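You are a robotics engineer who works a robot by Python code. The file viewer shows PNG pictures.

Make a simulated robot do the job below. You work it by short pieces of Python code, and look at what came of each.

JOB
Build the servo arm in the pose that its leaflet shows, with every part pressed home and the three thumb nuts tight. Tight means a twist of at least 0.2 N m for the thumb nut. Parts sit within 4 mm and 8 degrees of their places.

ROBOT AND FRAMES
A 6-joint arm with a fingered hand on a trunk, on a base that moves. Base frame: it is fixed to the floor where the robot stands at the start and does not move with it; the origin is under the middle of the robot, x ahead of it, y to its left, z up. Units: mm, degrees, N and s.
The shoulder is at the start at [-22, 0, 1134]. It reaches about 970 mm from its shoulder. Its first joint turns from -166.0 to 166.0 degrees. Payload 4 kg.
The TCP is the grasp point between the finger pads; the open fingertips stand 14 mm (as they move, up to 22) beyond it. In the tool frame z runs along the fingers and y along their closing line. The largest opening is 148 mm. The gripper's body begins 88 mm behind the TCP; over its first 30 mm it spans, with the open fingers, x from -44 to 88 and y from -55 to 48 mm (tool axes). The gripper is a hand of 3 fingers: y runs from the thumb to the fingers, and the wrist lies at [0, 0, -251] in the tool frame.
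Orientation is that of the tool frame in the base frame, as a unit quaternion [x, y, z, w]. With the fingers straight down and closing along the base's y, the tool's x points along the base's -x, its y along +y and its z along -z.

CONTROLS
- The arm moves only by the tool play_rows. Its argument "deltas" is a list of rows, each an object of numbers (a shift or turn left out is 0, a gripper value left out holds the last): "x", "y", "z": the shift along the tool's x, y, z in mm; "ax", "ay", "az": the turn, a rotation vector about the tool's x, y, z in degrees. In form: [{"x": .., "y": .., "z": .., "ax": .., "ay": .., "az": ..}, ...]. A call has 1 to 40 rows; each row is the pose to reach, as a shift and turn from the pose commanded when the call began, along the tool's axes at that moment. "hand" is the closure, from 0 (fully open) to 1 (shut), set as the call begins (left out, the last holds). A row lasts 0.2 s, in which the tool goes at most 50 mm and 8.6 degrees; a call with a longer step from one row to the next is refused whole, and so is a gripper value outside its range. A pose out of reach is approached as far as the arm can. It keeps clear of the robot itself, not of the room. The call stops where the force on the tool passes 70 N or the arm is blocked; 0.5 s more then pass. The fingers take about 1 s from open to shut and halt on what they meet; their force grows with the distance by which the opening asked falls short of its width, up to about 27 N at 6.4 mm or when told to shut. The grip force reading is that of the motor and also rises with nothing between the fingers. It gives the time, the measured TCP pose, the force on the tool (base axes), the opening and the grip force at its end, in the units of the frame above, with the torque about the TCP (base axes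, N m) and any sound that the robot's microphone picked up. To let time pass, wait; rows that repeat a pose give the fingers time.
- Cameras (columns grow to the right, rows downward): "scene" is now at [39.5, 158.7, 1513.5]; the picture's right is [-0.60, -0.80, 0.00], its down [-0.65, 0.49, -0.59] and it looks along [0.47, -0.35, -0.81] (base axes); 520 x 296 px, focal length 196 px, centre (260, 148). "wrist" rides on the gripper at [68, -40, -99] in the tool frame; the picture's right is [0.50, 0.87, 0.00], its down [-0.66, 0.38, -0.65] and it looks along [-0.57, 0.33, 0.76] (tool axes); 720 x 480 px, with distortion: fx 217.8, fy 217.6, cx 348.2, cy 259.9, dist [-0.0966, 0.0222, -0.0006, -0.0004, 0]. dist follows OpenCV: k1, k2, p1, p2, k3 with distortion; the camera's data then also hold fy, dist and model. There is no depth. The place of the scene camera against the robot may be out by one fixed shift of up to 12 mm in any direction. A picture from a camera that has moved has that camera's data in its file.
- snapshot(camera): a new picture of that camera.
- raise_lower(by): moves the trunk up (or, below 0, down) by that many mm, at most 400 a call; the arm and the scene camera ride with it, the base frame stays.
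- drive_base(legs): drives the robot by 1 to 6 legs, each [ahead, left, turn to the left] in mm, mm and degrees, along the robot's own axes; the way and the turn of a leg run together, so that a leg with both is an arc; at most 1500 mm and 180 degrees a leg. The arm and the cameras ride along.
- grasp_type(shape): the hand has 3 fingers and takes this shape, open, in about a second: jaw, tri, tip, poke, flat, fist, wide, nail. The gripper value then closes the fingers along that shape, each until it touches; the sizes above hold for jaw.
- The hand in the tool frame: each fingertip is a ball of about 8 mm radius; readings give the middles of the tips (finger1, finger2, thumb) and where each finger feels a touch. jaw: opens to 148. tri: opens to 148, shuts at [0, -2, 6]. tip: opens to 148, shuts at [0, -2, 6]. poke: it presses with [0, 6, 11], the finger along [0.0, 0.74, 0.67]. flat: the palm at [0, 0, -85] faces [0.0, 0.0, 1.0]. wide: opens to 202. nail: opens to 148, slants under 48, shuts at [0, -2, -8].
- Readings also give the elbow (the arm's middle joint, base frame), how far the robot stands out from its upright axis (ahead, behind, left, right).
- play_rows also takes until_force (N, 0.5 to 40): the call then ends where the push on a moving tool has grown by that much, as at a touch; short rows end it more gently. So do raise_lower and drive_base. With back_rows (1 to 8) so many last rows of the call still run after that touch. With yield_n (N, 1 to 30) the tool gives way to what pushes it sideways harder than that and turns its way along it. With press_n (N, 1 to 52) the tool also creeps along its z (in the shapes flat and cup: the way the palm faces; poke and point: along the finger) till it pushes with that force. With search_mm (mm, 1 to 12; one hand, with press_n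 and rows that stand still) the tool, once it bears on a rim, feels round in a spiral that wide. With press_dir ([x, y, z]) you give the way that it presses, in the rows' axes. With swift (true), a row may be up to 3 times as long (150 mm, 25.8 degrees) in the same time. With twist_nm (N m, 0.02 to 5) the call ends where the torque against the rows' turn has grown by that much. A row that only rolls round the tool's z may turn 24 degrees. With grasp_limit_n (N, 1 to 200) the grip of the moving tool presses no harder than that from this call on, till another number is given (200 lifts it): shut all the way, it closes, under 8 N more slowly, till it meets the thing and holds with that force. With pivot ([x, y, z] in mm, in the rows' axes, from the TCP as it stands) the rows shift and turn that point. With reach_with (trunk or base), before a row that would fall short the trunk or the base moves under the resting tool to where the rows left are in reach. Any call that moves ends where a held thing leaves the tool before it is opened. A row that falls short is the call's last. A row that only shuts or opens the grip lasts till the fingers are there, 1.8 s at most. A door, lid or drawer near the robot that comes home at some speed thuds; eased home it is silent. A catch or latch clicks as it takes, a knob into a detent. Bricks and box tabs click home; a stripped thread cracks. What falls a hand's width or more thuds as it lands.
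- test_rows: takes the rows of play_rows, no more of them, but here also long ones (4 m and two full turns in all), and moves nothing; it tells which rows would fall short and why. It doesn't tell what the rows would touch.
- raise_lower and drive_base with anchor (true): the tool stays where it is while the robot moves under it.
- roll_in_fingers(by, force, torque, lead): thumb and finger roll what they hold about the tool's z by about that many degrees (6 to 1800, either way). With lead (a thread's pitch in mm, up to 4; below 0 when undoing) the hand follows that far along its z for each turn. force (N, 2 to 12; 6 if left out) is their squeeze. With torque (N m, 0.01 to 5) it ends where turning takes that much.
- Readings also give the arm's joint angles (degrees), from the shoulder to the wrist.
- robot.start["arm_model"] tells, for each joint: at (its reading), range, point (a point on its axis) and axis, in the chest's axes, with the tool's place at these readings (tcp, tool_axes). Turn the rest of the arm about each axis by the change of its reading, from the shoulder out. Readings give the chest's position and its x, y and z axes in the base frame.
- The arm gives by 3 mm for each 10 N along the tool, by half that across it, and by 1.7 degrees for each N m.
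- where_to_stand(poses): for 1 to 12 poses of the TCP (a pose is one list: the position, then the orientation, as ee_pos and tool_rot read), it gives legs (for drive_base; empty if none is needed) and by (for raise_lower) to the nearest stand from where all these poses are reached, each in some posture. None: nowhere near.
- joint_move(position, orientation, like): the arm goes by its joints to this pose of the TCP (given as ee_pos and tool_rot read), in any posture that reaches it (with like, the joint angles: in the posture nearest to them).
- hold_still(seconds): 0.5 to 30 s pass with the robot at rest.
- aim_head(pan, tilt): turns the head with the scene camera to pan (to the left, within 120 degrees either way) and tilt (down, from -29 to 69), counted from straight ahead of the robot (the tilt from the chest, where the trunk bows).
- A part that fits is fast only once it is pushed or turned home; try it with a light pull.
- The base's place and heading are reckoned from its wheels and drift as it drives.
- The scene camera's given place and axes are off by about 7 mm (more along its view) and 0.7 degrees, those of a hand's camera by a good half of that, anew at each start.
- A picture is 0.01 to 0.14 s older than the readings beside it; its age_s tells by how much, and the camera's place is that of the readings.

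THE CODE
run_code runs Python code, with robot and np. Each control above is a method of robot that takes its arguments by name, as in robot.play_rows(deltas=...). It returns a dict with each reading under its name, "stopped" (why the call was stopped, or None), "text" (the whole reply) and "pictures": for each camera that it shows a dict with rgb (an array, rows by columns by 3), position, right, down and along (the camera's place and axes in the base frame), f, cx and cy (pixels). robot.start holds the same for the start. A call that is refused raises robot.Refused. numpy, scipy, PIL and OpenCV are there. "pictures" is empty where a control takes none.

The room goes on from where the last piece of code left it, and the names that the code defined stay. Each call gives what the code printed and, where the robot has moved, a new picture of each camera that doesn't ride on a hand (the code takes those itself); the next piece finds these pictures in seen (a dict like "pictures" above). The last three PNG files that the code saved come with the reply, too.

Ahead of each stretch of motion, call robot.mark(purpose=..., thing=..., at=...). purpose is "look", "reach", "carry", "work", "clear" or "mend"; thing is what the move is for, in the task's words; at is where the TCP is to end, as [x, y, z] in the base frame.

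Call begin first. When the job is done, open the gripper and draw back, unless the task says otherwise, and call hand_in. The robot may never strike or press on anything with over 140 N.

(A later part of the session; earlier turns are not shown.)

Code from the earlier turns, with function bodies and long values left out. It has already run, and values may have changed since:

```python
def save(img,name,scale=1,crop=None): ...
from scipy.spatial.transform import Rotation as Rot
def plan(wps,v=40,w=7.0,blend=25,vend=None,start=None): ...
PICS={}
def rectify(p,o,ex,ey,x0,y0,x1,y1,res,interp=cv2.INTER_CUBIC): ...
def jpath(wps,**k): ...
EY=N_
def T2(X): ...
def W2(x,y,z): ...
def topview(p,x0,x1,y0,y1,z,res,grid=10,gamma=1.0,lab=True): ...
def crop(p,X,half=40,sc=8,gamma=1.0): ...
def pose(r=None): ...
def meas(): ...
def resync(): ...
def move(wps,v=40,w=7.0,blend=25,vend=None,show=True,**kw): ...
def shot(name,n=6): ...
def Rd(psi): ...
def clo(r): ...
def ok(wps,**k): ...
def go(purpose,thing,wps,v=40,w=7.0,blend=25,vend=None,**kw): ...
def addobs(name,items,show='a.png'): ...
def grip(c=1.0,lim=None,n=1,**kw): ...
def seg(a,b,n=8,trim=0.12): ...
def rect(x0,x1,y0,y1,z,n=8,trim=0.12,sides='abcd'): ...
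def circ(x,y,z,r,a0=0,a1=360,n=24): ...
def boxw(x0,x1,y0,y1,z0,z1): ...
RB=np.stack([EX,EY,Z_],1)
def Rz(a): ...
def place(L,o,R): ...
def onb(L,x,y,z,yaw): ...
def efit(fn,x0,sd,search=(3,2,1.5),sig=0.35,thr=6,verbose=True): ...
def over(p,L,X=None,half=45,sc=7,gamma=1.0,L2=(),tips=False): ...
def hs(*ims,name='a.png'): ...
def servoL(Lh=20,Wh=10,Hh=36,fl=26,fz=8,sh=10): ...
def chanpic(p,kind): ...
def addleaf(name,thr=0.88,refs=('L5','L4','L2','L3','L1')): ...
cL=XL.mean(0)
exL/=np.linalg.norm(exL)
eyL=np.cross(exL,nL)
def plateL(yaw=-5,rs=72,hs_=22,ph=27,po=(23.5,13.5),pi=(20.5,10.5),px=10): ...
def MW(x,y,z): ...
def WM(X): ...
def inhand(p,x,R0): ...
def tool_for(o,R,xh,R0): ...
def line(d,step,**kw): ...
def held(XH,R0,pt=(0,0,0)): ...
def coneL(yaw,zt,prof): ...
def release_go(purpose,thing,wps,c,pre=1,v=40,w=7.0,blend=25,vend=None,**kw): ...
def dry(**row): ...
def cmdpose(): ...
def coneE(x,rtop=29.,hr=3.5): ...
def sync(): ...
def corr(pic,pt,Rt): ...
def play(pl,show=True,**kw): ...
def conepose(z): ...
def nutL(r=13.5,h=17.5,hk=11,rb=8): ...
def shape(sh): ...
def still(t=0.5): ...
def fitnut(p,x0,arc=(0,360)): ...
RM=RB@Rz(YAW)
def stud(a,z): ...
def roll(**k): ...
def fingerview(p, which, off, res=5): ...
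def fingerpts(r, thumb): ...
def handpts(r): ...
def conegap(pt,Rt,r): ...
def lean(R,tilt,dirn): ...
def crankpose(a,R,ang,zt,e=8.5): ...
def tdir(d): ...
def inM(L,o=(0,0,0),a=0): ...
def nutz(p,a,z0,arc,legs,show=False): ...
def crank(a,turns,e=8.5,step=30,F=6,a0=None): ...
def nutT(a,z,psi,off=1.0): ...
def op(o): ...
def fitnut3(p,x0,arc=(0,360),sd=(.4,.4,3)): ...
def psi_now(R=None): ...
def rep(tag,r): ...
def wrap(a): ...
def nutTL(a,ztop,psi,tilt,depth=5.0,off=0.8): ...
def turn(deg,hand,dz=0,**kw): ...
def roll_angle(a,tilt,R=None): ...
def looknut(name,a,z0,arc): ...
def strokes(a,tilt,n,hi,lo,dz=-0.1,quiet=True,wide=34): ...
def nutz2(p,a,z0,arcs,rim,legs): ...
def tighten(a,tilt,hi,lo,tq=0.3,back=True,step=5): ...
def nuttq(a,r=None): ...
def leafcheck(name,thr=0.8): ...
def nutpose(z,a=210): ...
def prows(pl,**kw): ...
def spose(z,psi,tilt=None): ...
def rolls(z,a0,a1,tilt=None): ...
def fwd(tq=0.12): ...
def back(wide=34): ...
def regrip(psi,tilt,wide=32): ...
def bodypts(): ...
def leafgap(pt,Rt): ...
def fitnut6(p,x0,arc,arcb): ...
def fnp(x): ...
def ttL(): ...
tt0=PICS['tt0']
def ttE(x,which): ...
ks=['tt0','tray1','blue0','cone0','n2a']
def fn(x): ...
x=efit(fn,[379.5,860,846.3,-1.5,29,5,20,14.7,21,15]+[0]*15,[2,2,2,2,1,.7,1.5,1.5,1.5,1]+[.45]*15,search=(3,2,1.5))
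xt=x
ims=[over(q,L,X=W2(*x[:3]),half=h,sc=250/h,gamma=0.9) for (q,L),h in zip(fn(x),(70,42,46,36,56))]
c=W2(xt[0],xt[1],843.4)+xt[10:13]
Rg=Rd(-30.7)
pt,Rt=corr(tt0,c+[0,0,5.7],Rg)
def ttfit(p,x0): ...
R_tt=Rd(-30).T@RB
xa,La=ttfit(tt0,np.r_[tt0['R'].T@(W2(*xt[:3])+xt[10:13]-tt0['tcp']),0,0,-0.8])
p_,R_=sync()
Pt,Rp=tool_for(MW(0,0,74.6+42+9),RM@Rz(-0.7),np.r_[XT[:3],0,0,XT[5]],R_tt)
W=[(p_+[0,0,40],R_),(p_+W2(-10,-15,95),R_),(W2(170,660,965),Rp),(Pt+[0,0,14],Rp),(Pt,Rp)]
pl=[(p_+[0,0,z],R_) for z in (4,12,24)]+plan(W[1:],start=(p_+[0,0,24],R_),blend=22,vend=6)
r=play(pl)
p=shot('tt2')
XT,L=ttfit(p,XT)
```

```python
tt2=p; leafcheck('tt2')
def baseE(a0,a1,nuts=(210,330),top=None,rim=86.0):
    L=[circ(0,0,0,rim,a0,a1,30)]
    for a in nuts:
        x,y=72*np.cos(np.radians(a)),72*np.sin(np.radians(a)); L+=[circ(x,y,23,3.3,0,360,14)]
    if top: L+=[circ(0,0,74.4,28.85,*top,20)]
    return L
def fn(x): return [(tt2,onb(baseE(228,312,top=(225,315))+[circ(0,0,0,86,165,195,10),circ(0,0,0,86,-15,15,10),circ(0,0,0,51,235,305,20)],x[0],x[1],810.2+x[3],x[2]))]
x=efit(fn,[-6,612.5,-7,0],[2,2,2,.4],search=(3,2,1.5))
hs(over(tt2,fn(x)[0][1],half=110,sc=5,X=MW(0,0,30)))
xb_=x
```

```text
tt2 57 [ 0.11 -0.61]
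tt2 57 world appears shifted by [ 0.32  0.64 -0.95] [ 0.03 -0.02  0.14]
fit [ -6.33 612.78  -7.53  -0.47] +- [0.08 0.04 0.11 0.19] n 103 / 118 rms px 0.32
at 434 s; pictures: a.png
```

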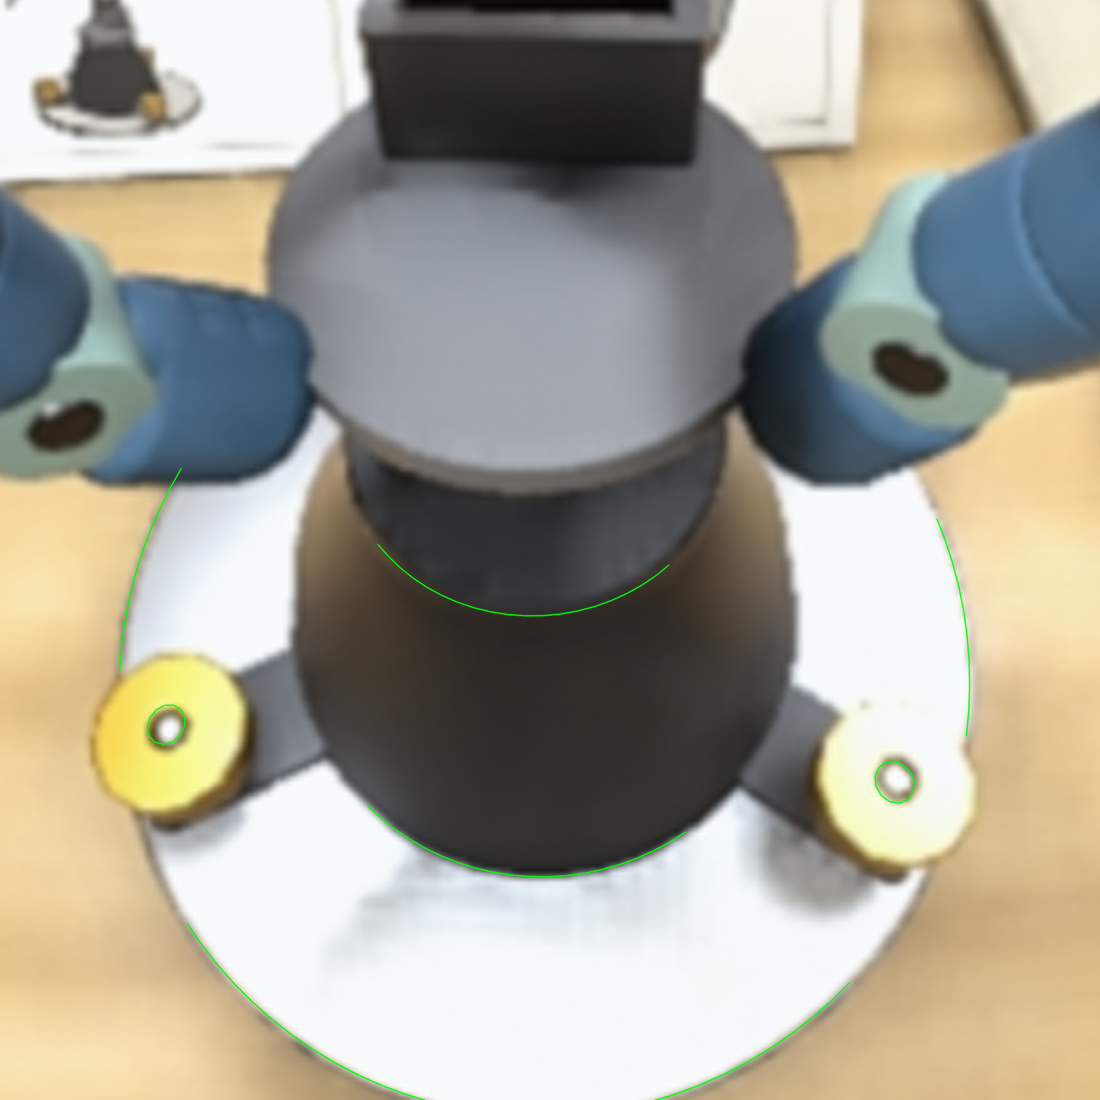

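```python
YAW=-7.5; MC=W2(-6.6,612.3,810.2); RM=RB@Rz(YAW)
XTc=XT+[0,0,0,0.3,0.15,0]
def ttpose(z): return corr(tt2,*tool_for(W2(xb_[0],xb_[1],810.2+xb_[3]+z),RM,XTc,R_tt))
zs=np.r_[123.5,121,119,117,115,np.arange(112,76,-3.5),76]
W=[ttpose(z) for z in zs]
robot.mark(purpose='work',thing='turntable',at=list(ttpose(79.5)[0]))
r=play(W,until_force=6)
print('disc top in model',held(XTc,R_tt))
p=shot('tt3'); XT3,L=ttfit(p,XT)
hs(over(p,L,half=120,sc=4.5,X=MW(0,0,60)))
```

```text
t 437.6 bench [ -4.23 610.37 898.1 ] off [ 0.73 -1.53  0.44] [-0.69 -0.48 -0.02] F [-0.57 -2.6   5.  ] T [-0.32 -0.29 -0.07] open 45.1 gf 14.1
    fingertips: [[22.1, 11.9, 4.4], [-22.9, 14.4, 3.9], [0.1, -26.0, 3.2]]
    touch: [[22.3, 16.3, 12.1], [-24.8, 14.7, 8.9], [-1.7, -27.3, 9.9]]
    joint angles: [-35.1, 35.1, 0.0, 99.9, -7.0, 38.6, -15.1]
    heard: snap
    stopped in row 17: the force on the tool changed by as much as was asked; the commanded pose now lies on the row's line, as far along as the tool got
disc top in model [ 2.43 -0.06 85.49]
fit [ 0.49 -1.67  0.35  3.98  3.38  3.44] +- [0.21 0.17 0.23 0.48 0.8  1.1 ] n 50 / 76 rms px 0.31
at 438 s; pictures: scene, a.png
```

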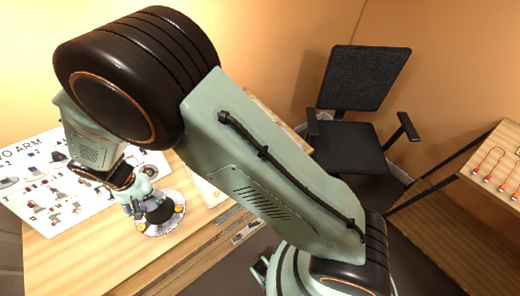

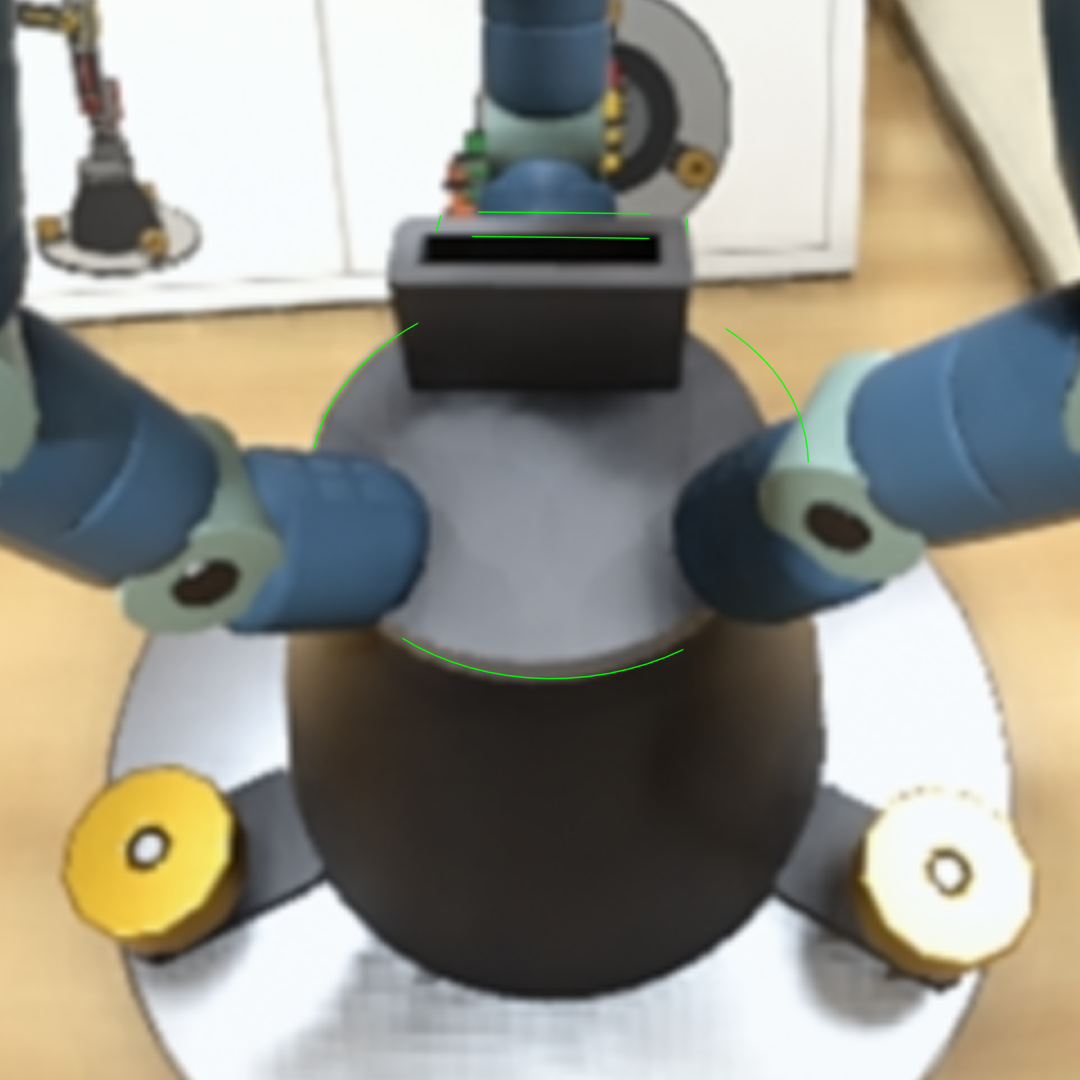

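```python
tt3=p; leafcheck('tt3')
def fn(x): return [(tt3,onb(baseE(235,305)+[circ(0,0,0,51,235,305,20)],x[0],x[1],810.2+x[3],x[2])),
                   (tt3,onb([circ(0,0,-0.3,30.06,135,165,10),circ(0,0,-0.3,30.06,15,45,10),circ(0,0,-4.3,30.06,240,300,16)]+rect(-15,15,13.95,19.07,19.72,8,0.15),x[0]+x[6],x[1]+x[7],810.2+x[3]+x[4],x[2]+x[5]))]
x=efit(fn,[-6.6,612.3,-7.5,0,80.5,0,0,0],[1.5,1.5,1,.4,3,3,.3,.3],search=(4,3,2,1.5))
hs(over(tt3,fn(x)[0][1]+fn(x)[1][1],half=120,sc=4.5,X=MW(0,0,60)))
```

```text
tt3 49 [-0.23 -0.64]
tt3 49 world appears shifted by [ 0.51 -0.09 -0.68] [-0.06 -0.01  0.1 ]
fit [ -5.78 613.    -6.64  -0.01  80.98   1.55   0.04  -0.42] +- [0.08 0.03 0.11 0.21 0.23 0.33 0.1  0.09] n 136 / 146 rms px 0.24
at 438 s; pictures: a.png
```

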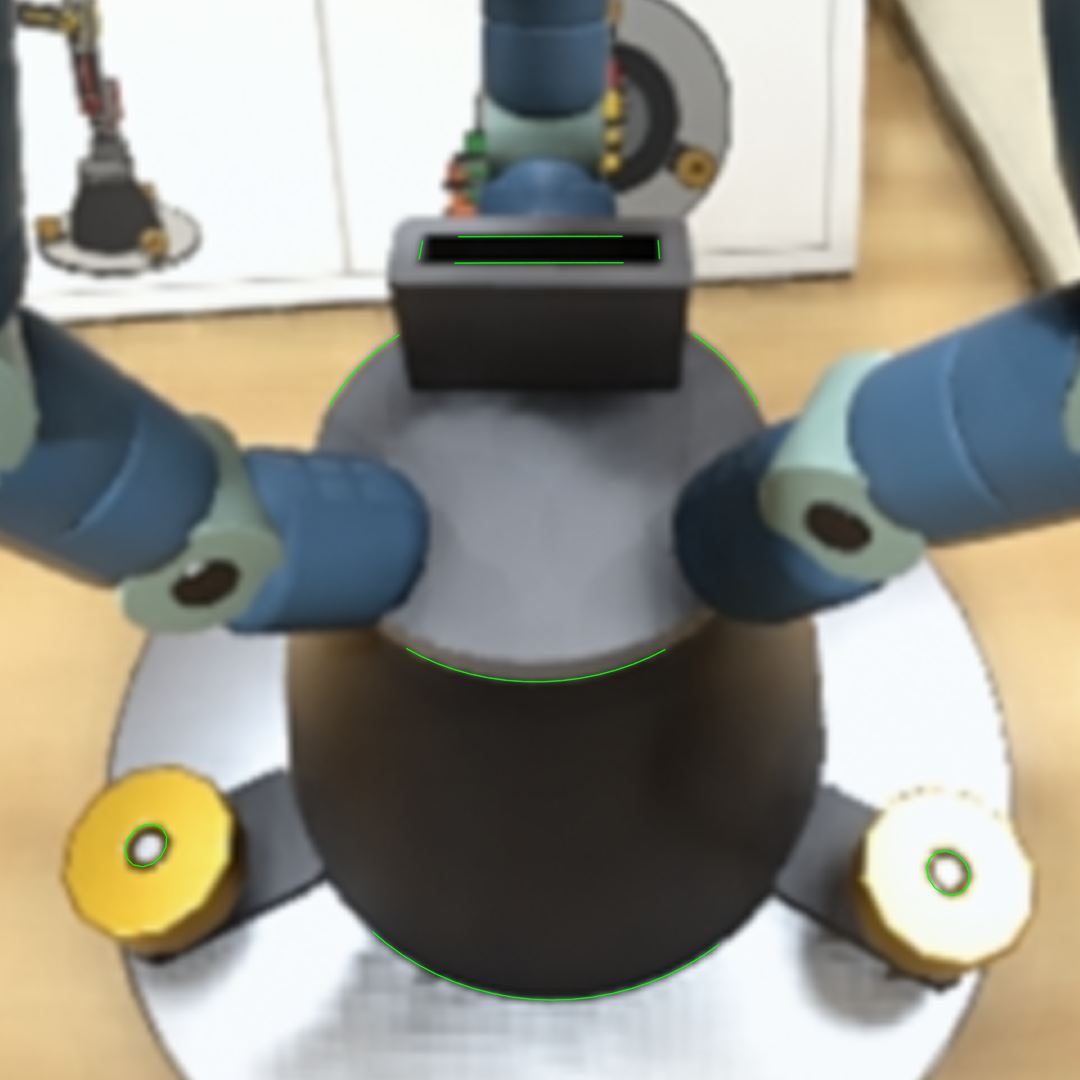

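```python
YAW=-6.6; MC=W2(-6.3,612.9,810.2); RM=RB@Rz(YAW)
ks=['tt0','n2a','tray0','cone0','tt2','n2b']
X=W2(460,850,815)
ims=[over(PICS[k],[],X=X,half=h,sc=250/h,gamma=0.7) for k,h in zip(ks,(90,56,30,30,36,70))]
save(np.vstack([np.hstack(ims[:3]),np.hstack(ims[3:])]),'a.png')
save(np.hstack([topview(PICS[k],430,495,800,905,818,5.5,5,0.7) for k in ('tt0','n2a','tray0','plate0')]),'b.png')
```

```text
at 438 s; pictures: a.png, b.png
```

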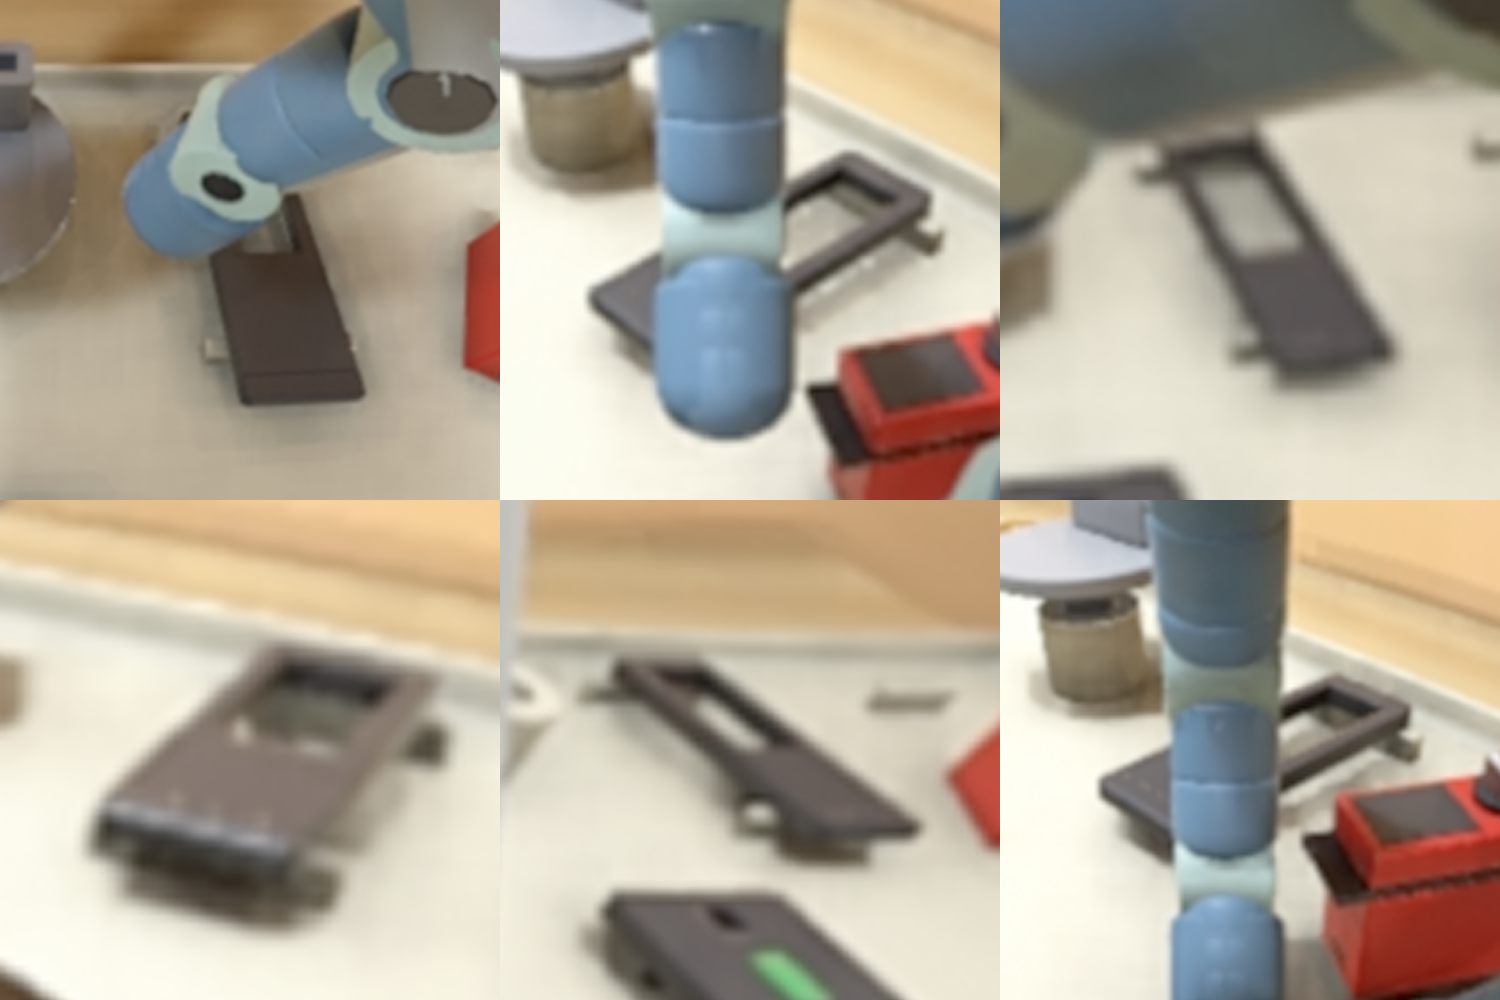

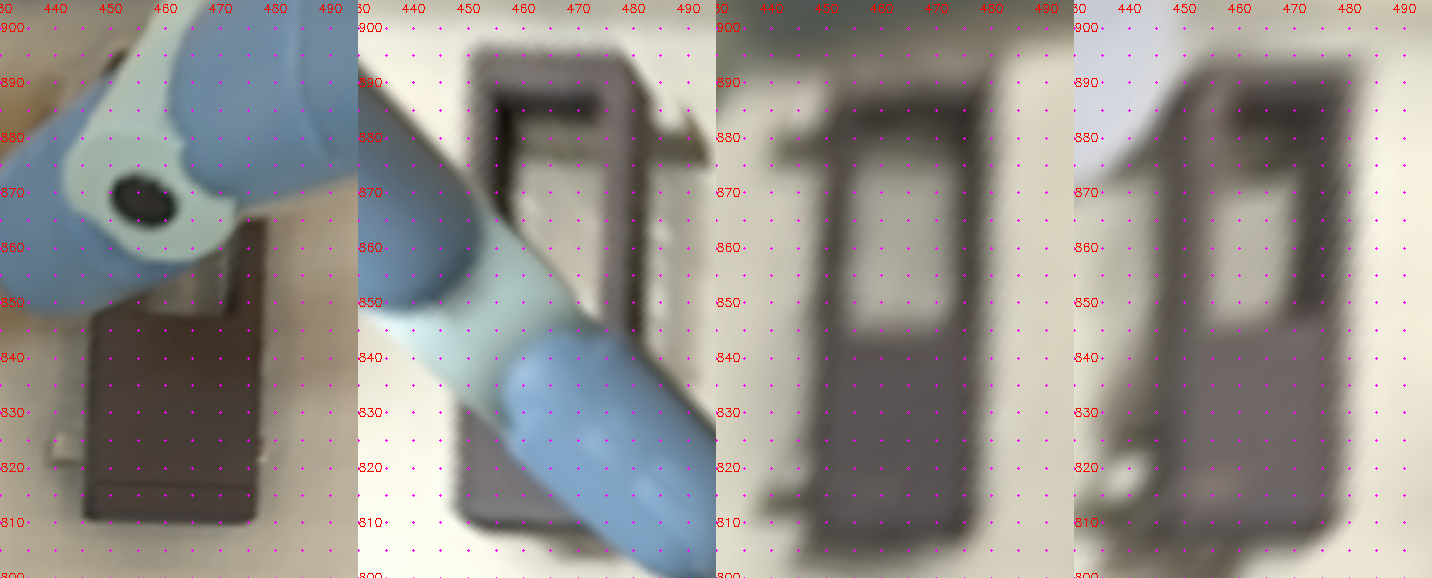

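```python
def brL(Lb=86,Wb=15,t=5,w0=7.5,w1=48,ww=10.2): return boxw(-Wb,Wb,-Lb,0,-t,0)+rect(-ww,ww,-w1,-w0,0,2,0)   # origin: middle of the window end, top face
p_,R_=pose(); Rg=Rd(-32.5); Eb=W2(465.3,896,817); Pg=Eb+RB@Rz(-2.5)@[0,-18.2,3.4]
W=[(p_+W2(0,0,45),R_),(W2(220,690,935),Rd(-34)),(Pg+W2(-5,-15,85),Rg),(Pg+[0,0,28],Rg)]
assert ok(W); pl=plan(W,blend=20,vend=8); k=next(i for i,w_ in enumerate(pl) if w_[0][2]>p_[2]+36); print(k)
robot.mark(purpose='clear',thing='turntable',at=list(W[0][0]))
r=play([(p_+[0,0,0.5],R_)]+pl[:k+2],hand=op(66),show=False)
robot.mark(purpose='reach',thing='shoulder bracket',at=list(W[-1][0]))
r=play(pl[k+2:],hand=op(43))
p=shot('br0')
hs(over(p,onb(brL(),465.3,896,817,-2.5),half=130,sc=4,tips=True))
```

```text
1
t 443.1 bench [465.08 875.7  847.79] off [ 0.58 -2.11 -0.61] [0.04 0.03 0.09] F [ 0.18 -0.58  0.1 ] T [ 0.04 -0.    0.01] open 42.8 gf 0.0
    fingertips: [[24.4, 13.6, 5.9], [-26.1, 14.7, 6.2], [0.4, -30.1, 5.9]]
    joint angles: [13.7, 74.8, 0.0, 23.4, 1.8, 75.0, -71.9]
at 443 s; pictures: scene, a.png
```

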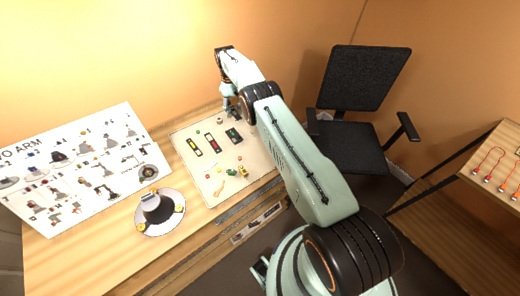

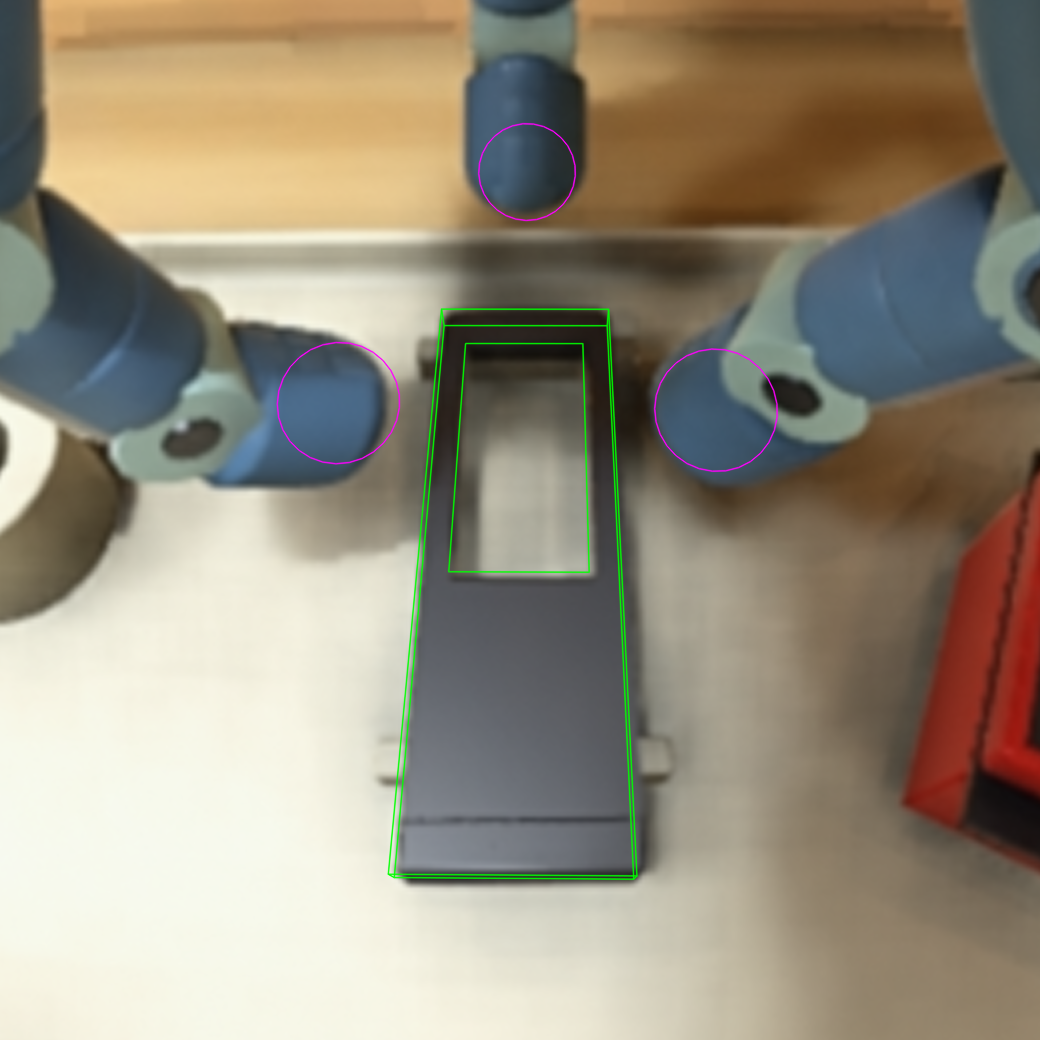

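```python
import inspect
p=PICS['br0']
def brE(Lb=86,Wb=15,w0=7.5,w1=48,ww=10.2): return rect(-Wb,Wb,-Lb,0,0,10,0.1)+rect(-ww,ww,-w1,-w0,0,8,0.15)
xb=efit(lambda x:[(p,onb(brE(x[4],x[5],x[6],x[7],x[8]),*x[:4]))],[466.3,895.5,817,-2,86,15,7.5,48,10.2],[3,3,0.7,3,2,0.4,1,2,0.4],search=(2.5,1.5,1))
t1=over(p,onb(brL(xb[4],xb[5],5,xb[6],xb[7],xb[8]),*xb[:4]),half=70,sc=6,gamma=0.7,tips=True)
t2=crop(p,np.vstack(onb(brL(),*xb[:4])).mean(0),70,6,0.7)[0]
hs(t1,t2)
save(p['rgb'],'b.png',2)
hs(*[rectify(PICS[k],cL,exL,eyL,-230,-160,230,160,2) for k in ['L3']],name='c.png')
```

```text
fit [465.7  895.74 817.17  -2.1   86.55  15.1    7.67  48.59  10.37] +- [0.09 0.5  0.65 0.12 0.46 0.1  0.19 0.28 0.09] n 69 / 72 rms px 0.22
at 443 s; pictures: a.png, b.png, c.png
```

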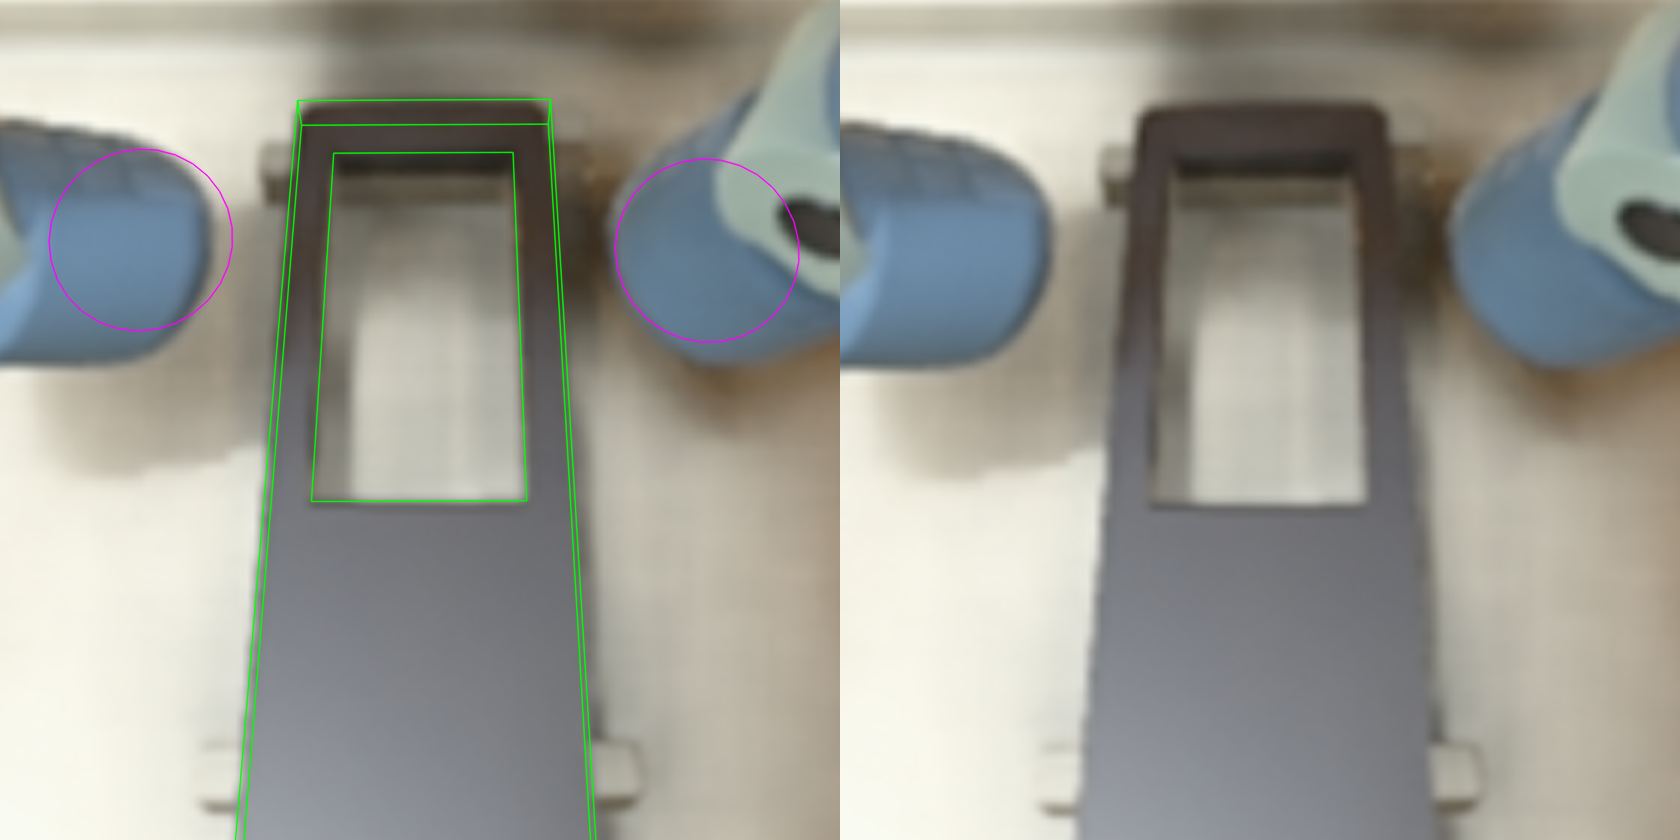

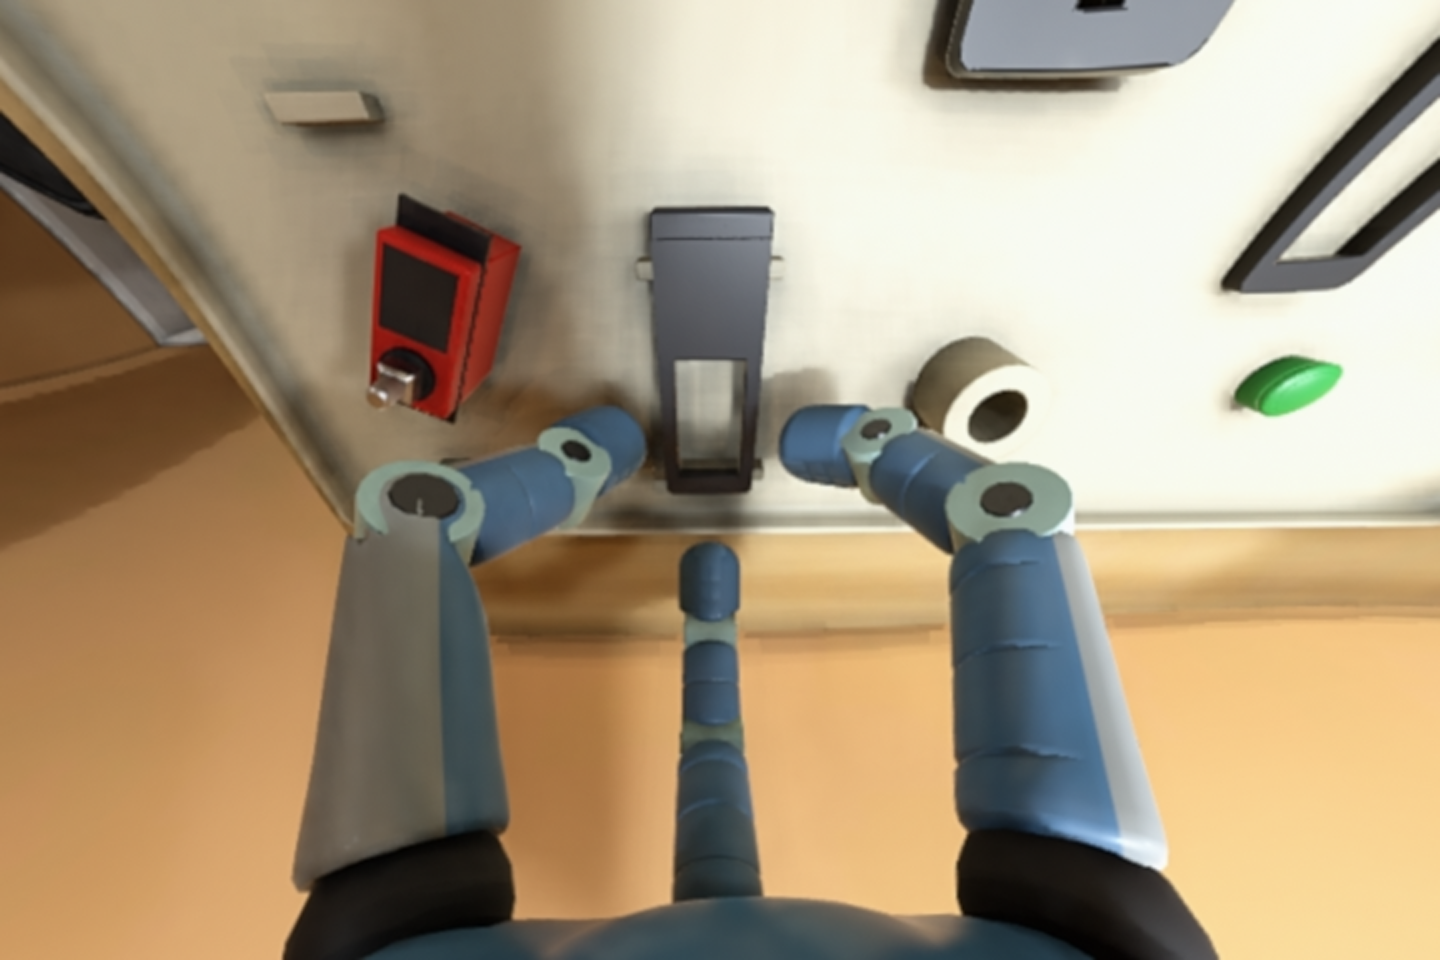

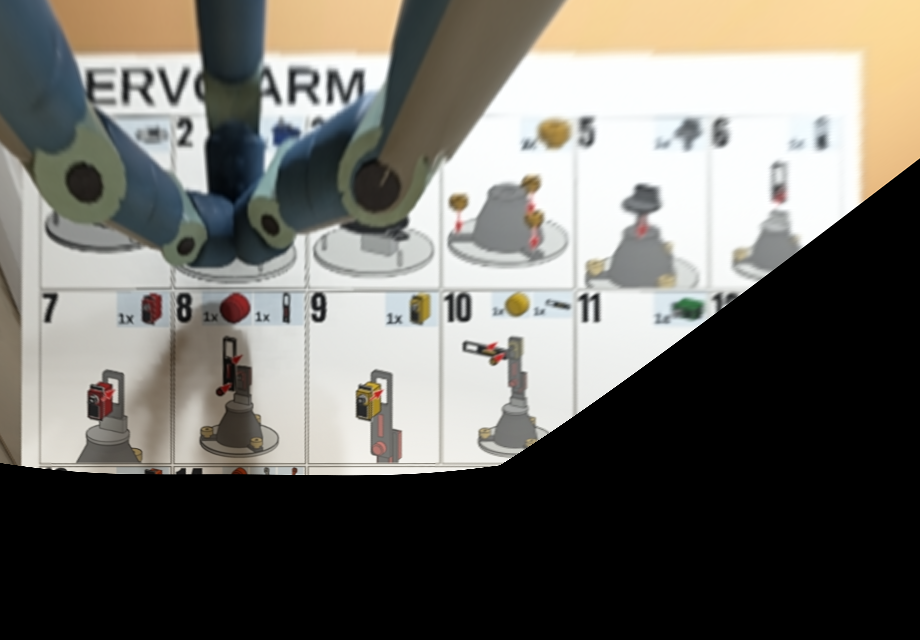

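```python
Lb=onb(brL(xb[4],xb[5],5,xb[6],xb[7],xb[8]),*xb[:4])
Xe=W2(*xb[:3])+RB@Rz(xb[3])@np.array([0,-78,0])
hs(over(p,Lb,Xe,half=45,sc=8,gamma=0.7),crop(p,Xe,45,8,0.7)[0])
for k in ['L1','L2','L3','L4','L5']: print(k,T2(PICS[k]['position']))
save(np.hstack([rectify(PICS[k],cL,exL,eyL,115,-110,200,-10,7) for k in ['L2','L3','L4','L5']]),'b.png')
save(np.hstack([rectify(PICS[k],cL,exL,eyL,-215,-20,-70,75,5) for k in ['L3','L4']]),'c.png')
```

```text
L1 [ -99.61  724.34 1027.66]
L2 [-45.48 683.31 957.15]
L3 [-221.6   685.11  956.34]
L4 [-221.76  636.28  896.02]
L5 [-44.78 631.01 896.65]
at 443 s; pictures: a.png, c.png
```

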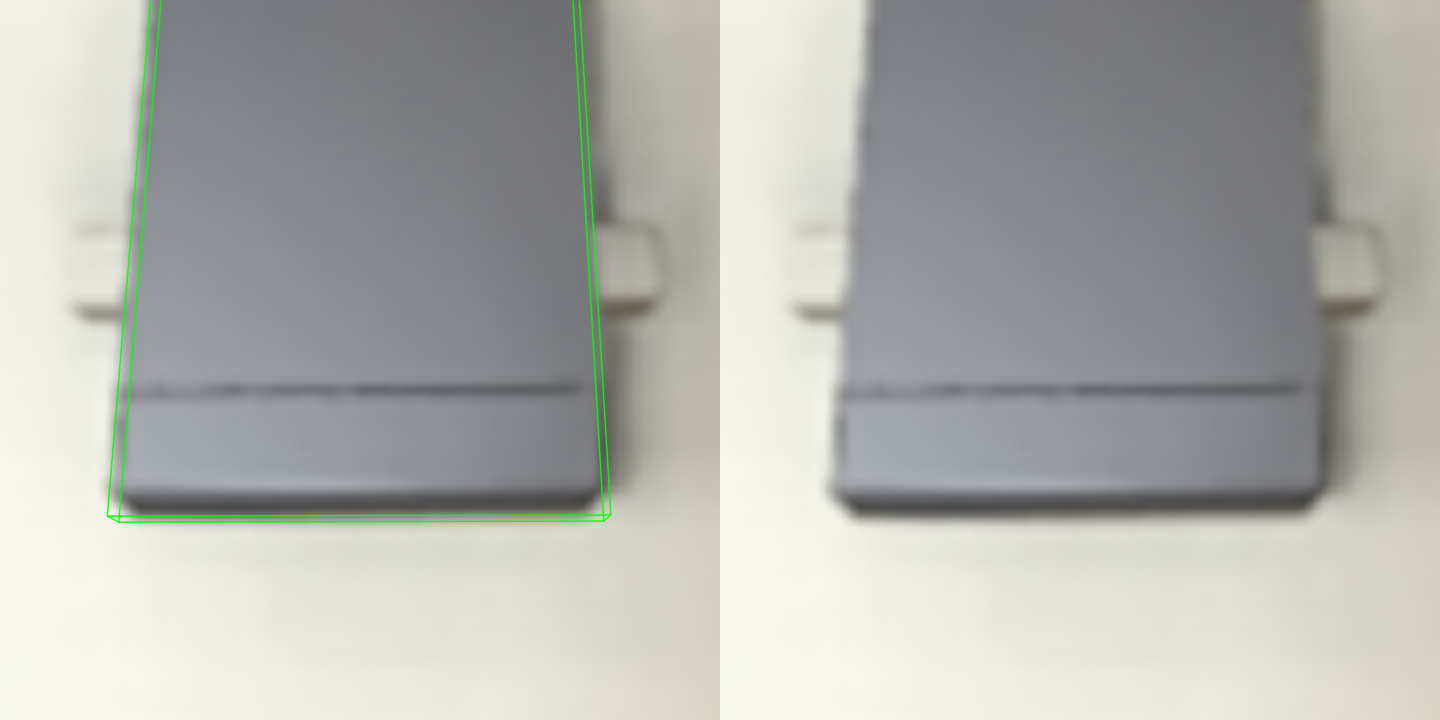

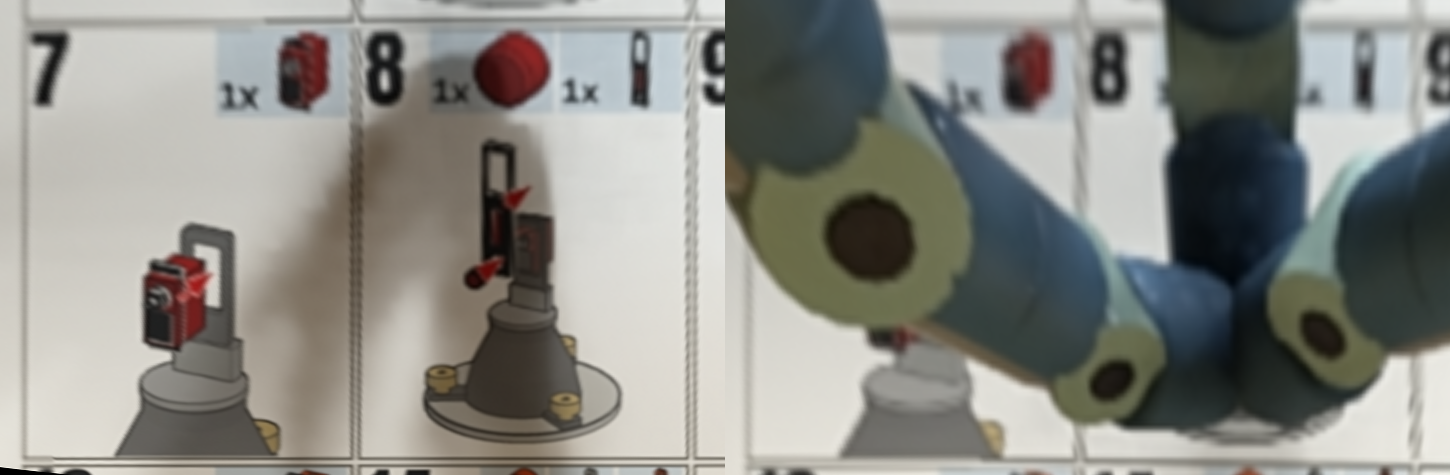

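```python
ob=W2(*xb[:3]);Rb=RB@Rz(xb[3])
pt=ob+Rb@np.array([0,-18.2,0]); pt[2]=820.4
Rt=Rd(-30+xb[3])
pc,Rc=corr(p,pt,Rt); print(T2(pc),T2(pose()[0]))
go('reach','shoulder bracket',[(pc,Rc)],v=12,until_force=5)
q=shot('br1')
xb1=efit(lambda x:[(q,onb(brE(*xb[4:]),*x[:4]))],xb[:4],[3,3,2,3],search=(2.5,1.5,1))
hs(over(q,onb(brL(xb[4],xb[5],5,xb[6],xb[7],xb[8]),*xb1[:4]),half=90,sc=5,gamma=0.7,tips=True))
print(T2(q['tcp']),(q['tcp']-W2(*xb1[:3]))@(RB@Rz(xb1[3])))
```

```text
[464.68 879.55 821.06] [464.51 877.82 848.4 ]
t 444.9 bench [464.71 878.96 822.5 ] off [ 0.03 -0.59  1.44] [ 0.21  0.03 -0.19] F [-0.06 -0.31  2.4 ] T [ 0.05 -0.01 -0.03] open 42.4 gf 0.0
    fingertips: [[24.4, 13.6, 5.9], [-23.6, 14.0, 6.3], [0.4, -30.1, 5.9]]
    touch: [-, [-32.5, 19.4, 7.1], -]
    joint angles: [13.6, 81.8, 0.0, 12.4, 1.8, 78.6, -71.6]
fit [465.4  896.79 818.5   -1.95] +- [0.08 0.04 0.1  0.1 ] n 66 / 72 rms px 0.2
[464.52 878.73 822.01] [ -0.27 -18.08   3.51]
at 445 s; pictures: scene, a.png
```

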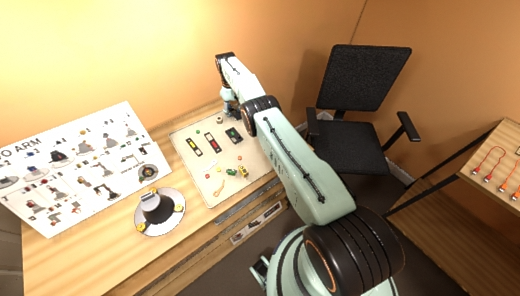

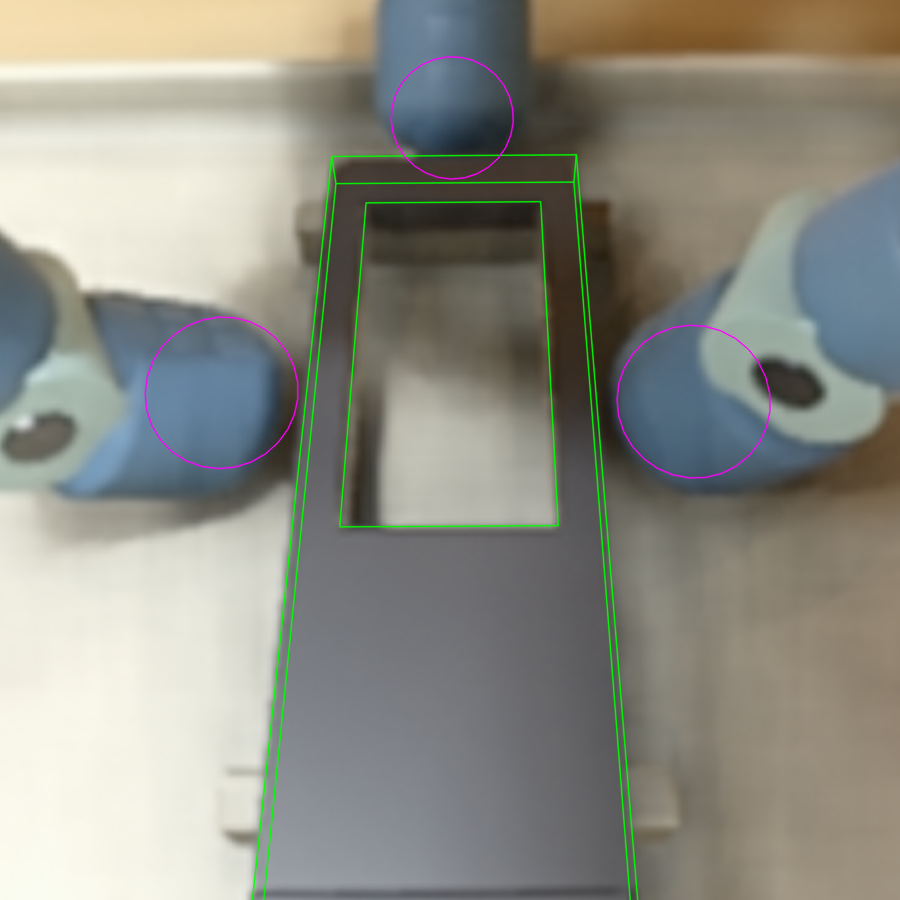

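```python
robot.mark(purpose='reach',thing='shoulder bracket',at=[float(x) for x in pose()[0]])
r=grip(1.0,lim=16,n=1)
q=shot('br2')
xb2=efit(lambda x:[(q,onb(brE(*xb[4:]),*x[:4]))],xb1[:4],[3,3,2,3],search=(2.5,1.5,1))
hs(over(q,onb(brL(xb[4],xb[5],5,xb[6],xb[7],xb[8]),*xb2[:4]),half=90,sc=5,gamma=0.7,tips=True))
print(T2(q['tcp']),(q['tcp']-W2(*xb2[:3]))@(RB@Rz(xb2[3])))
```

```text
t 446.0 bench [464.58 878.63 820.86] off [-0.1  -0.92 -0.21] [ 0.12  0.11 -0.19] F [-0.09 -0.11  0.1 ] T [0.   0.04 0.01] open 32.7 gf 16.1
    mean force: [-0.29, 0.01, 0.61]
    fingertips: [[19.6, 11.8, 5.1], [-17.7, 10.2, 4.5], [0.7, -22.4, 4.4]]
    touch: [[17.8, 8.2, 4.2], [-13.5, 8.6, 5.8], [2.8, -18.9, 5.8]]
    joint angles: [13.6, 81.9, 0.0, 12.5, 1.8, 78.6, -71.6]
fit [464.65 896.76 818.34  -2.42] +- [0.1  0.04 0.11 0.12] n 49 / 72 rms px 0.24
[464.31 878.25 820.84] [  0.44 -18.5    2.5 ]
at 446 s; pictures: scene, a.png
```

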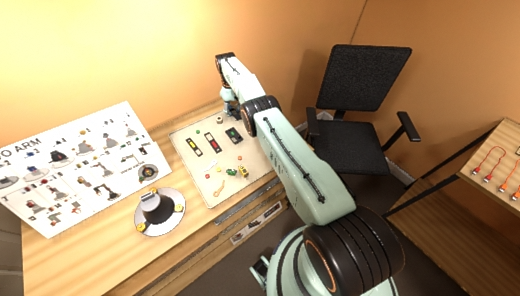

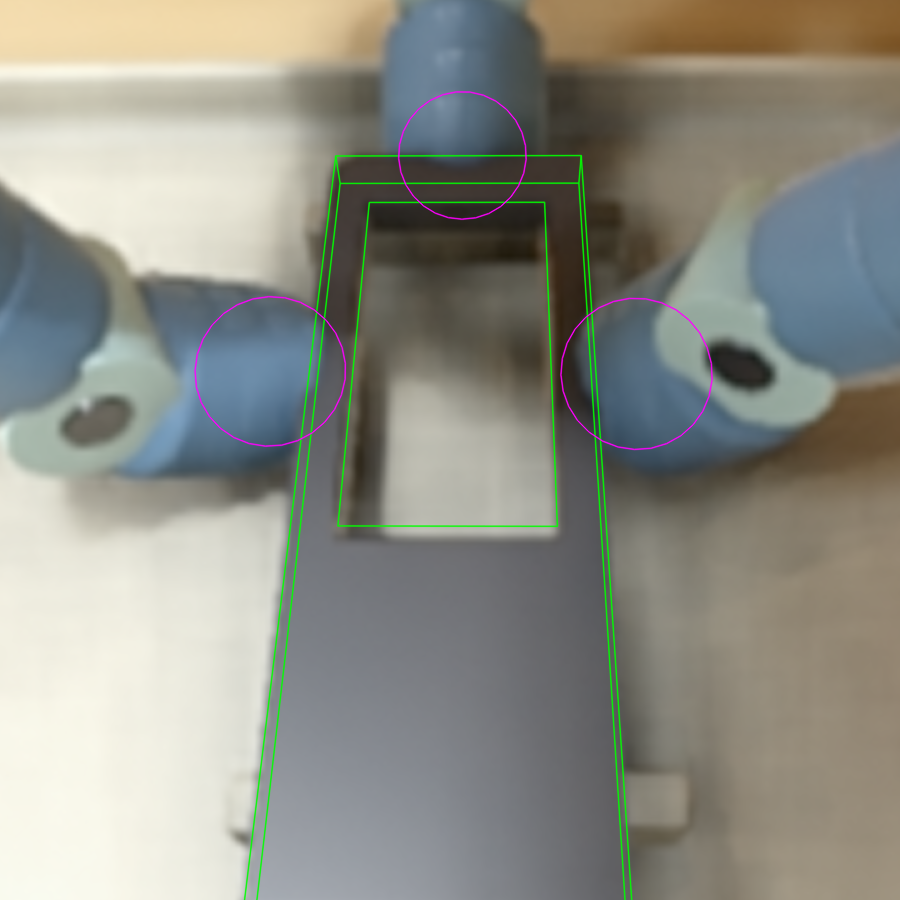

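```python
Rbh=q['R'].T@(RB@Rz(xb2[3])); x0=np.r_[q['R'].T@(W2(*xb2[:3])-q['tcp']),0,0,0]
def brEh(): 
    Lb,Wb,w0,w1,ww=xb[4:]
    return [seg((-Wb,-Lb+3,0),(-Wb,-45,0),10,0),seg((Wb,-Lb+3,0),(Wb,-45,0),10,0),seg((-Wb,-18,0),(-Wb,-3,0),5,0),seg((Wb,-18,0),(Wb,-3,0),5,0),seg((-Wb,-Lb,0),(Wb,-Lb,0),10,0.15)]+rect(-ww,ww,-w1,-w0,0,8,0.15,'a')+rect(-ww,ww,-w1,-w0,0,8,0.15,'c')
XH=efit(lambda x:[(q,place(brEh(),*inhand(q,x,Rbh)))],x0,[3,3,2,4,4,3],search=(3.5,2,1.5,1))
hs(over(q,place(brL(xb[4],xb[5],5,xb[6],xb[7],xb[8]),*inhand(q,XH,Rbh)),half=110,sc=4,gamma=0.7))
RTT=RM@Rz(1.5)
Rbt=RTT@np.array([[1,0,0],[0,0,-1],[0,1,0]],float)   # columns: bracket x,y,z in the turntable frame
print(Rbt.T@RTT)
def brt(zb,y=14.0): return MC+RTT@np.array([0,y,zb+86.5])
ph,Rh=tool_for(brt(135,-10),Rbt,XH,Rbh); print(T2(ph),T2(Rh.T))
p0,R0=pose()
Rmid=(Rot.from_matrix(R0)*Rot.from_rotvec(0.35*Rot.from_matrix(R0.T@Rh).as_rotvec())).as_matrix()
wps=[(p0+W2(0,-4,30),R0),(W2(420,810,920),R0),(W2(200,660,1020),Rmid),(ph+W2(30,-10,10),Rh),(ph,Rh)]
print(ok(wps)); J=jpath(wps); print(J[::2].round(0))
print(min(leafgap(a,b) for a,b in plan(wps) if T2(a)[0]<200))
```

```text
fit [-15.85   9.87   2.47  -1.42  -2.88   0.56] +- [0.07 0.12 0.15 1.06 0.73 0.14] n 42 / 56 rms px 0.24
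[[ 1. -0.  0.]
 [ 0.  0.  1.]
 [ 0. -1.  0.]]
[  -6.67  599.4  1013.21] [[-0.49 -0.01 -0.87]
 [-0.87  0.1   0.49]
 [ 0.08  1.   -0.05]]
True
[[  14.   76.   22.    2.   75.  -72.    0.]
 [  13.   57.   53.    2.   63.  -71.    0.]
 [  10.   42.   77.    2.   51.  -69.    0.]
 [   4.   28.   98.    1.   35.  -63.    0.]
 [  -3.   18.  114.   -8.   21.  -47.    0.]
 [ -14.    9.  126.  -44.   14.   -3.    0.]
 [ -26.    7.  136. -109.   23.   70.    0.]
 [ -38.   13.  142. -124.   45.   95.    0.]
 [ -49.   23.  142. -123.   68.  107.    0.]
 [ -58.   36.  137. -118.   87.  114.    0.]
 [ -60.   41.  131. -116.   91.  113.    0.]]
154.63725424751664
at 446 s; pictures: scene, a.png
```

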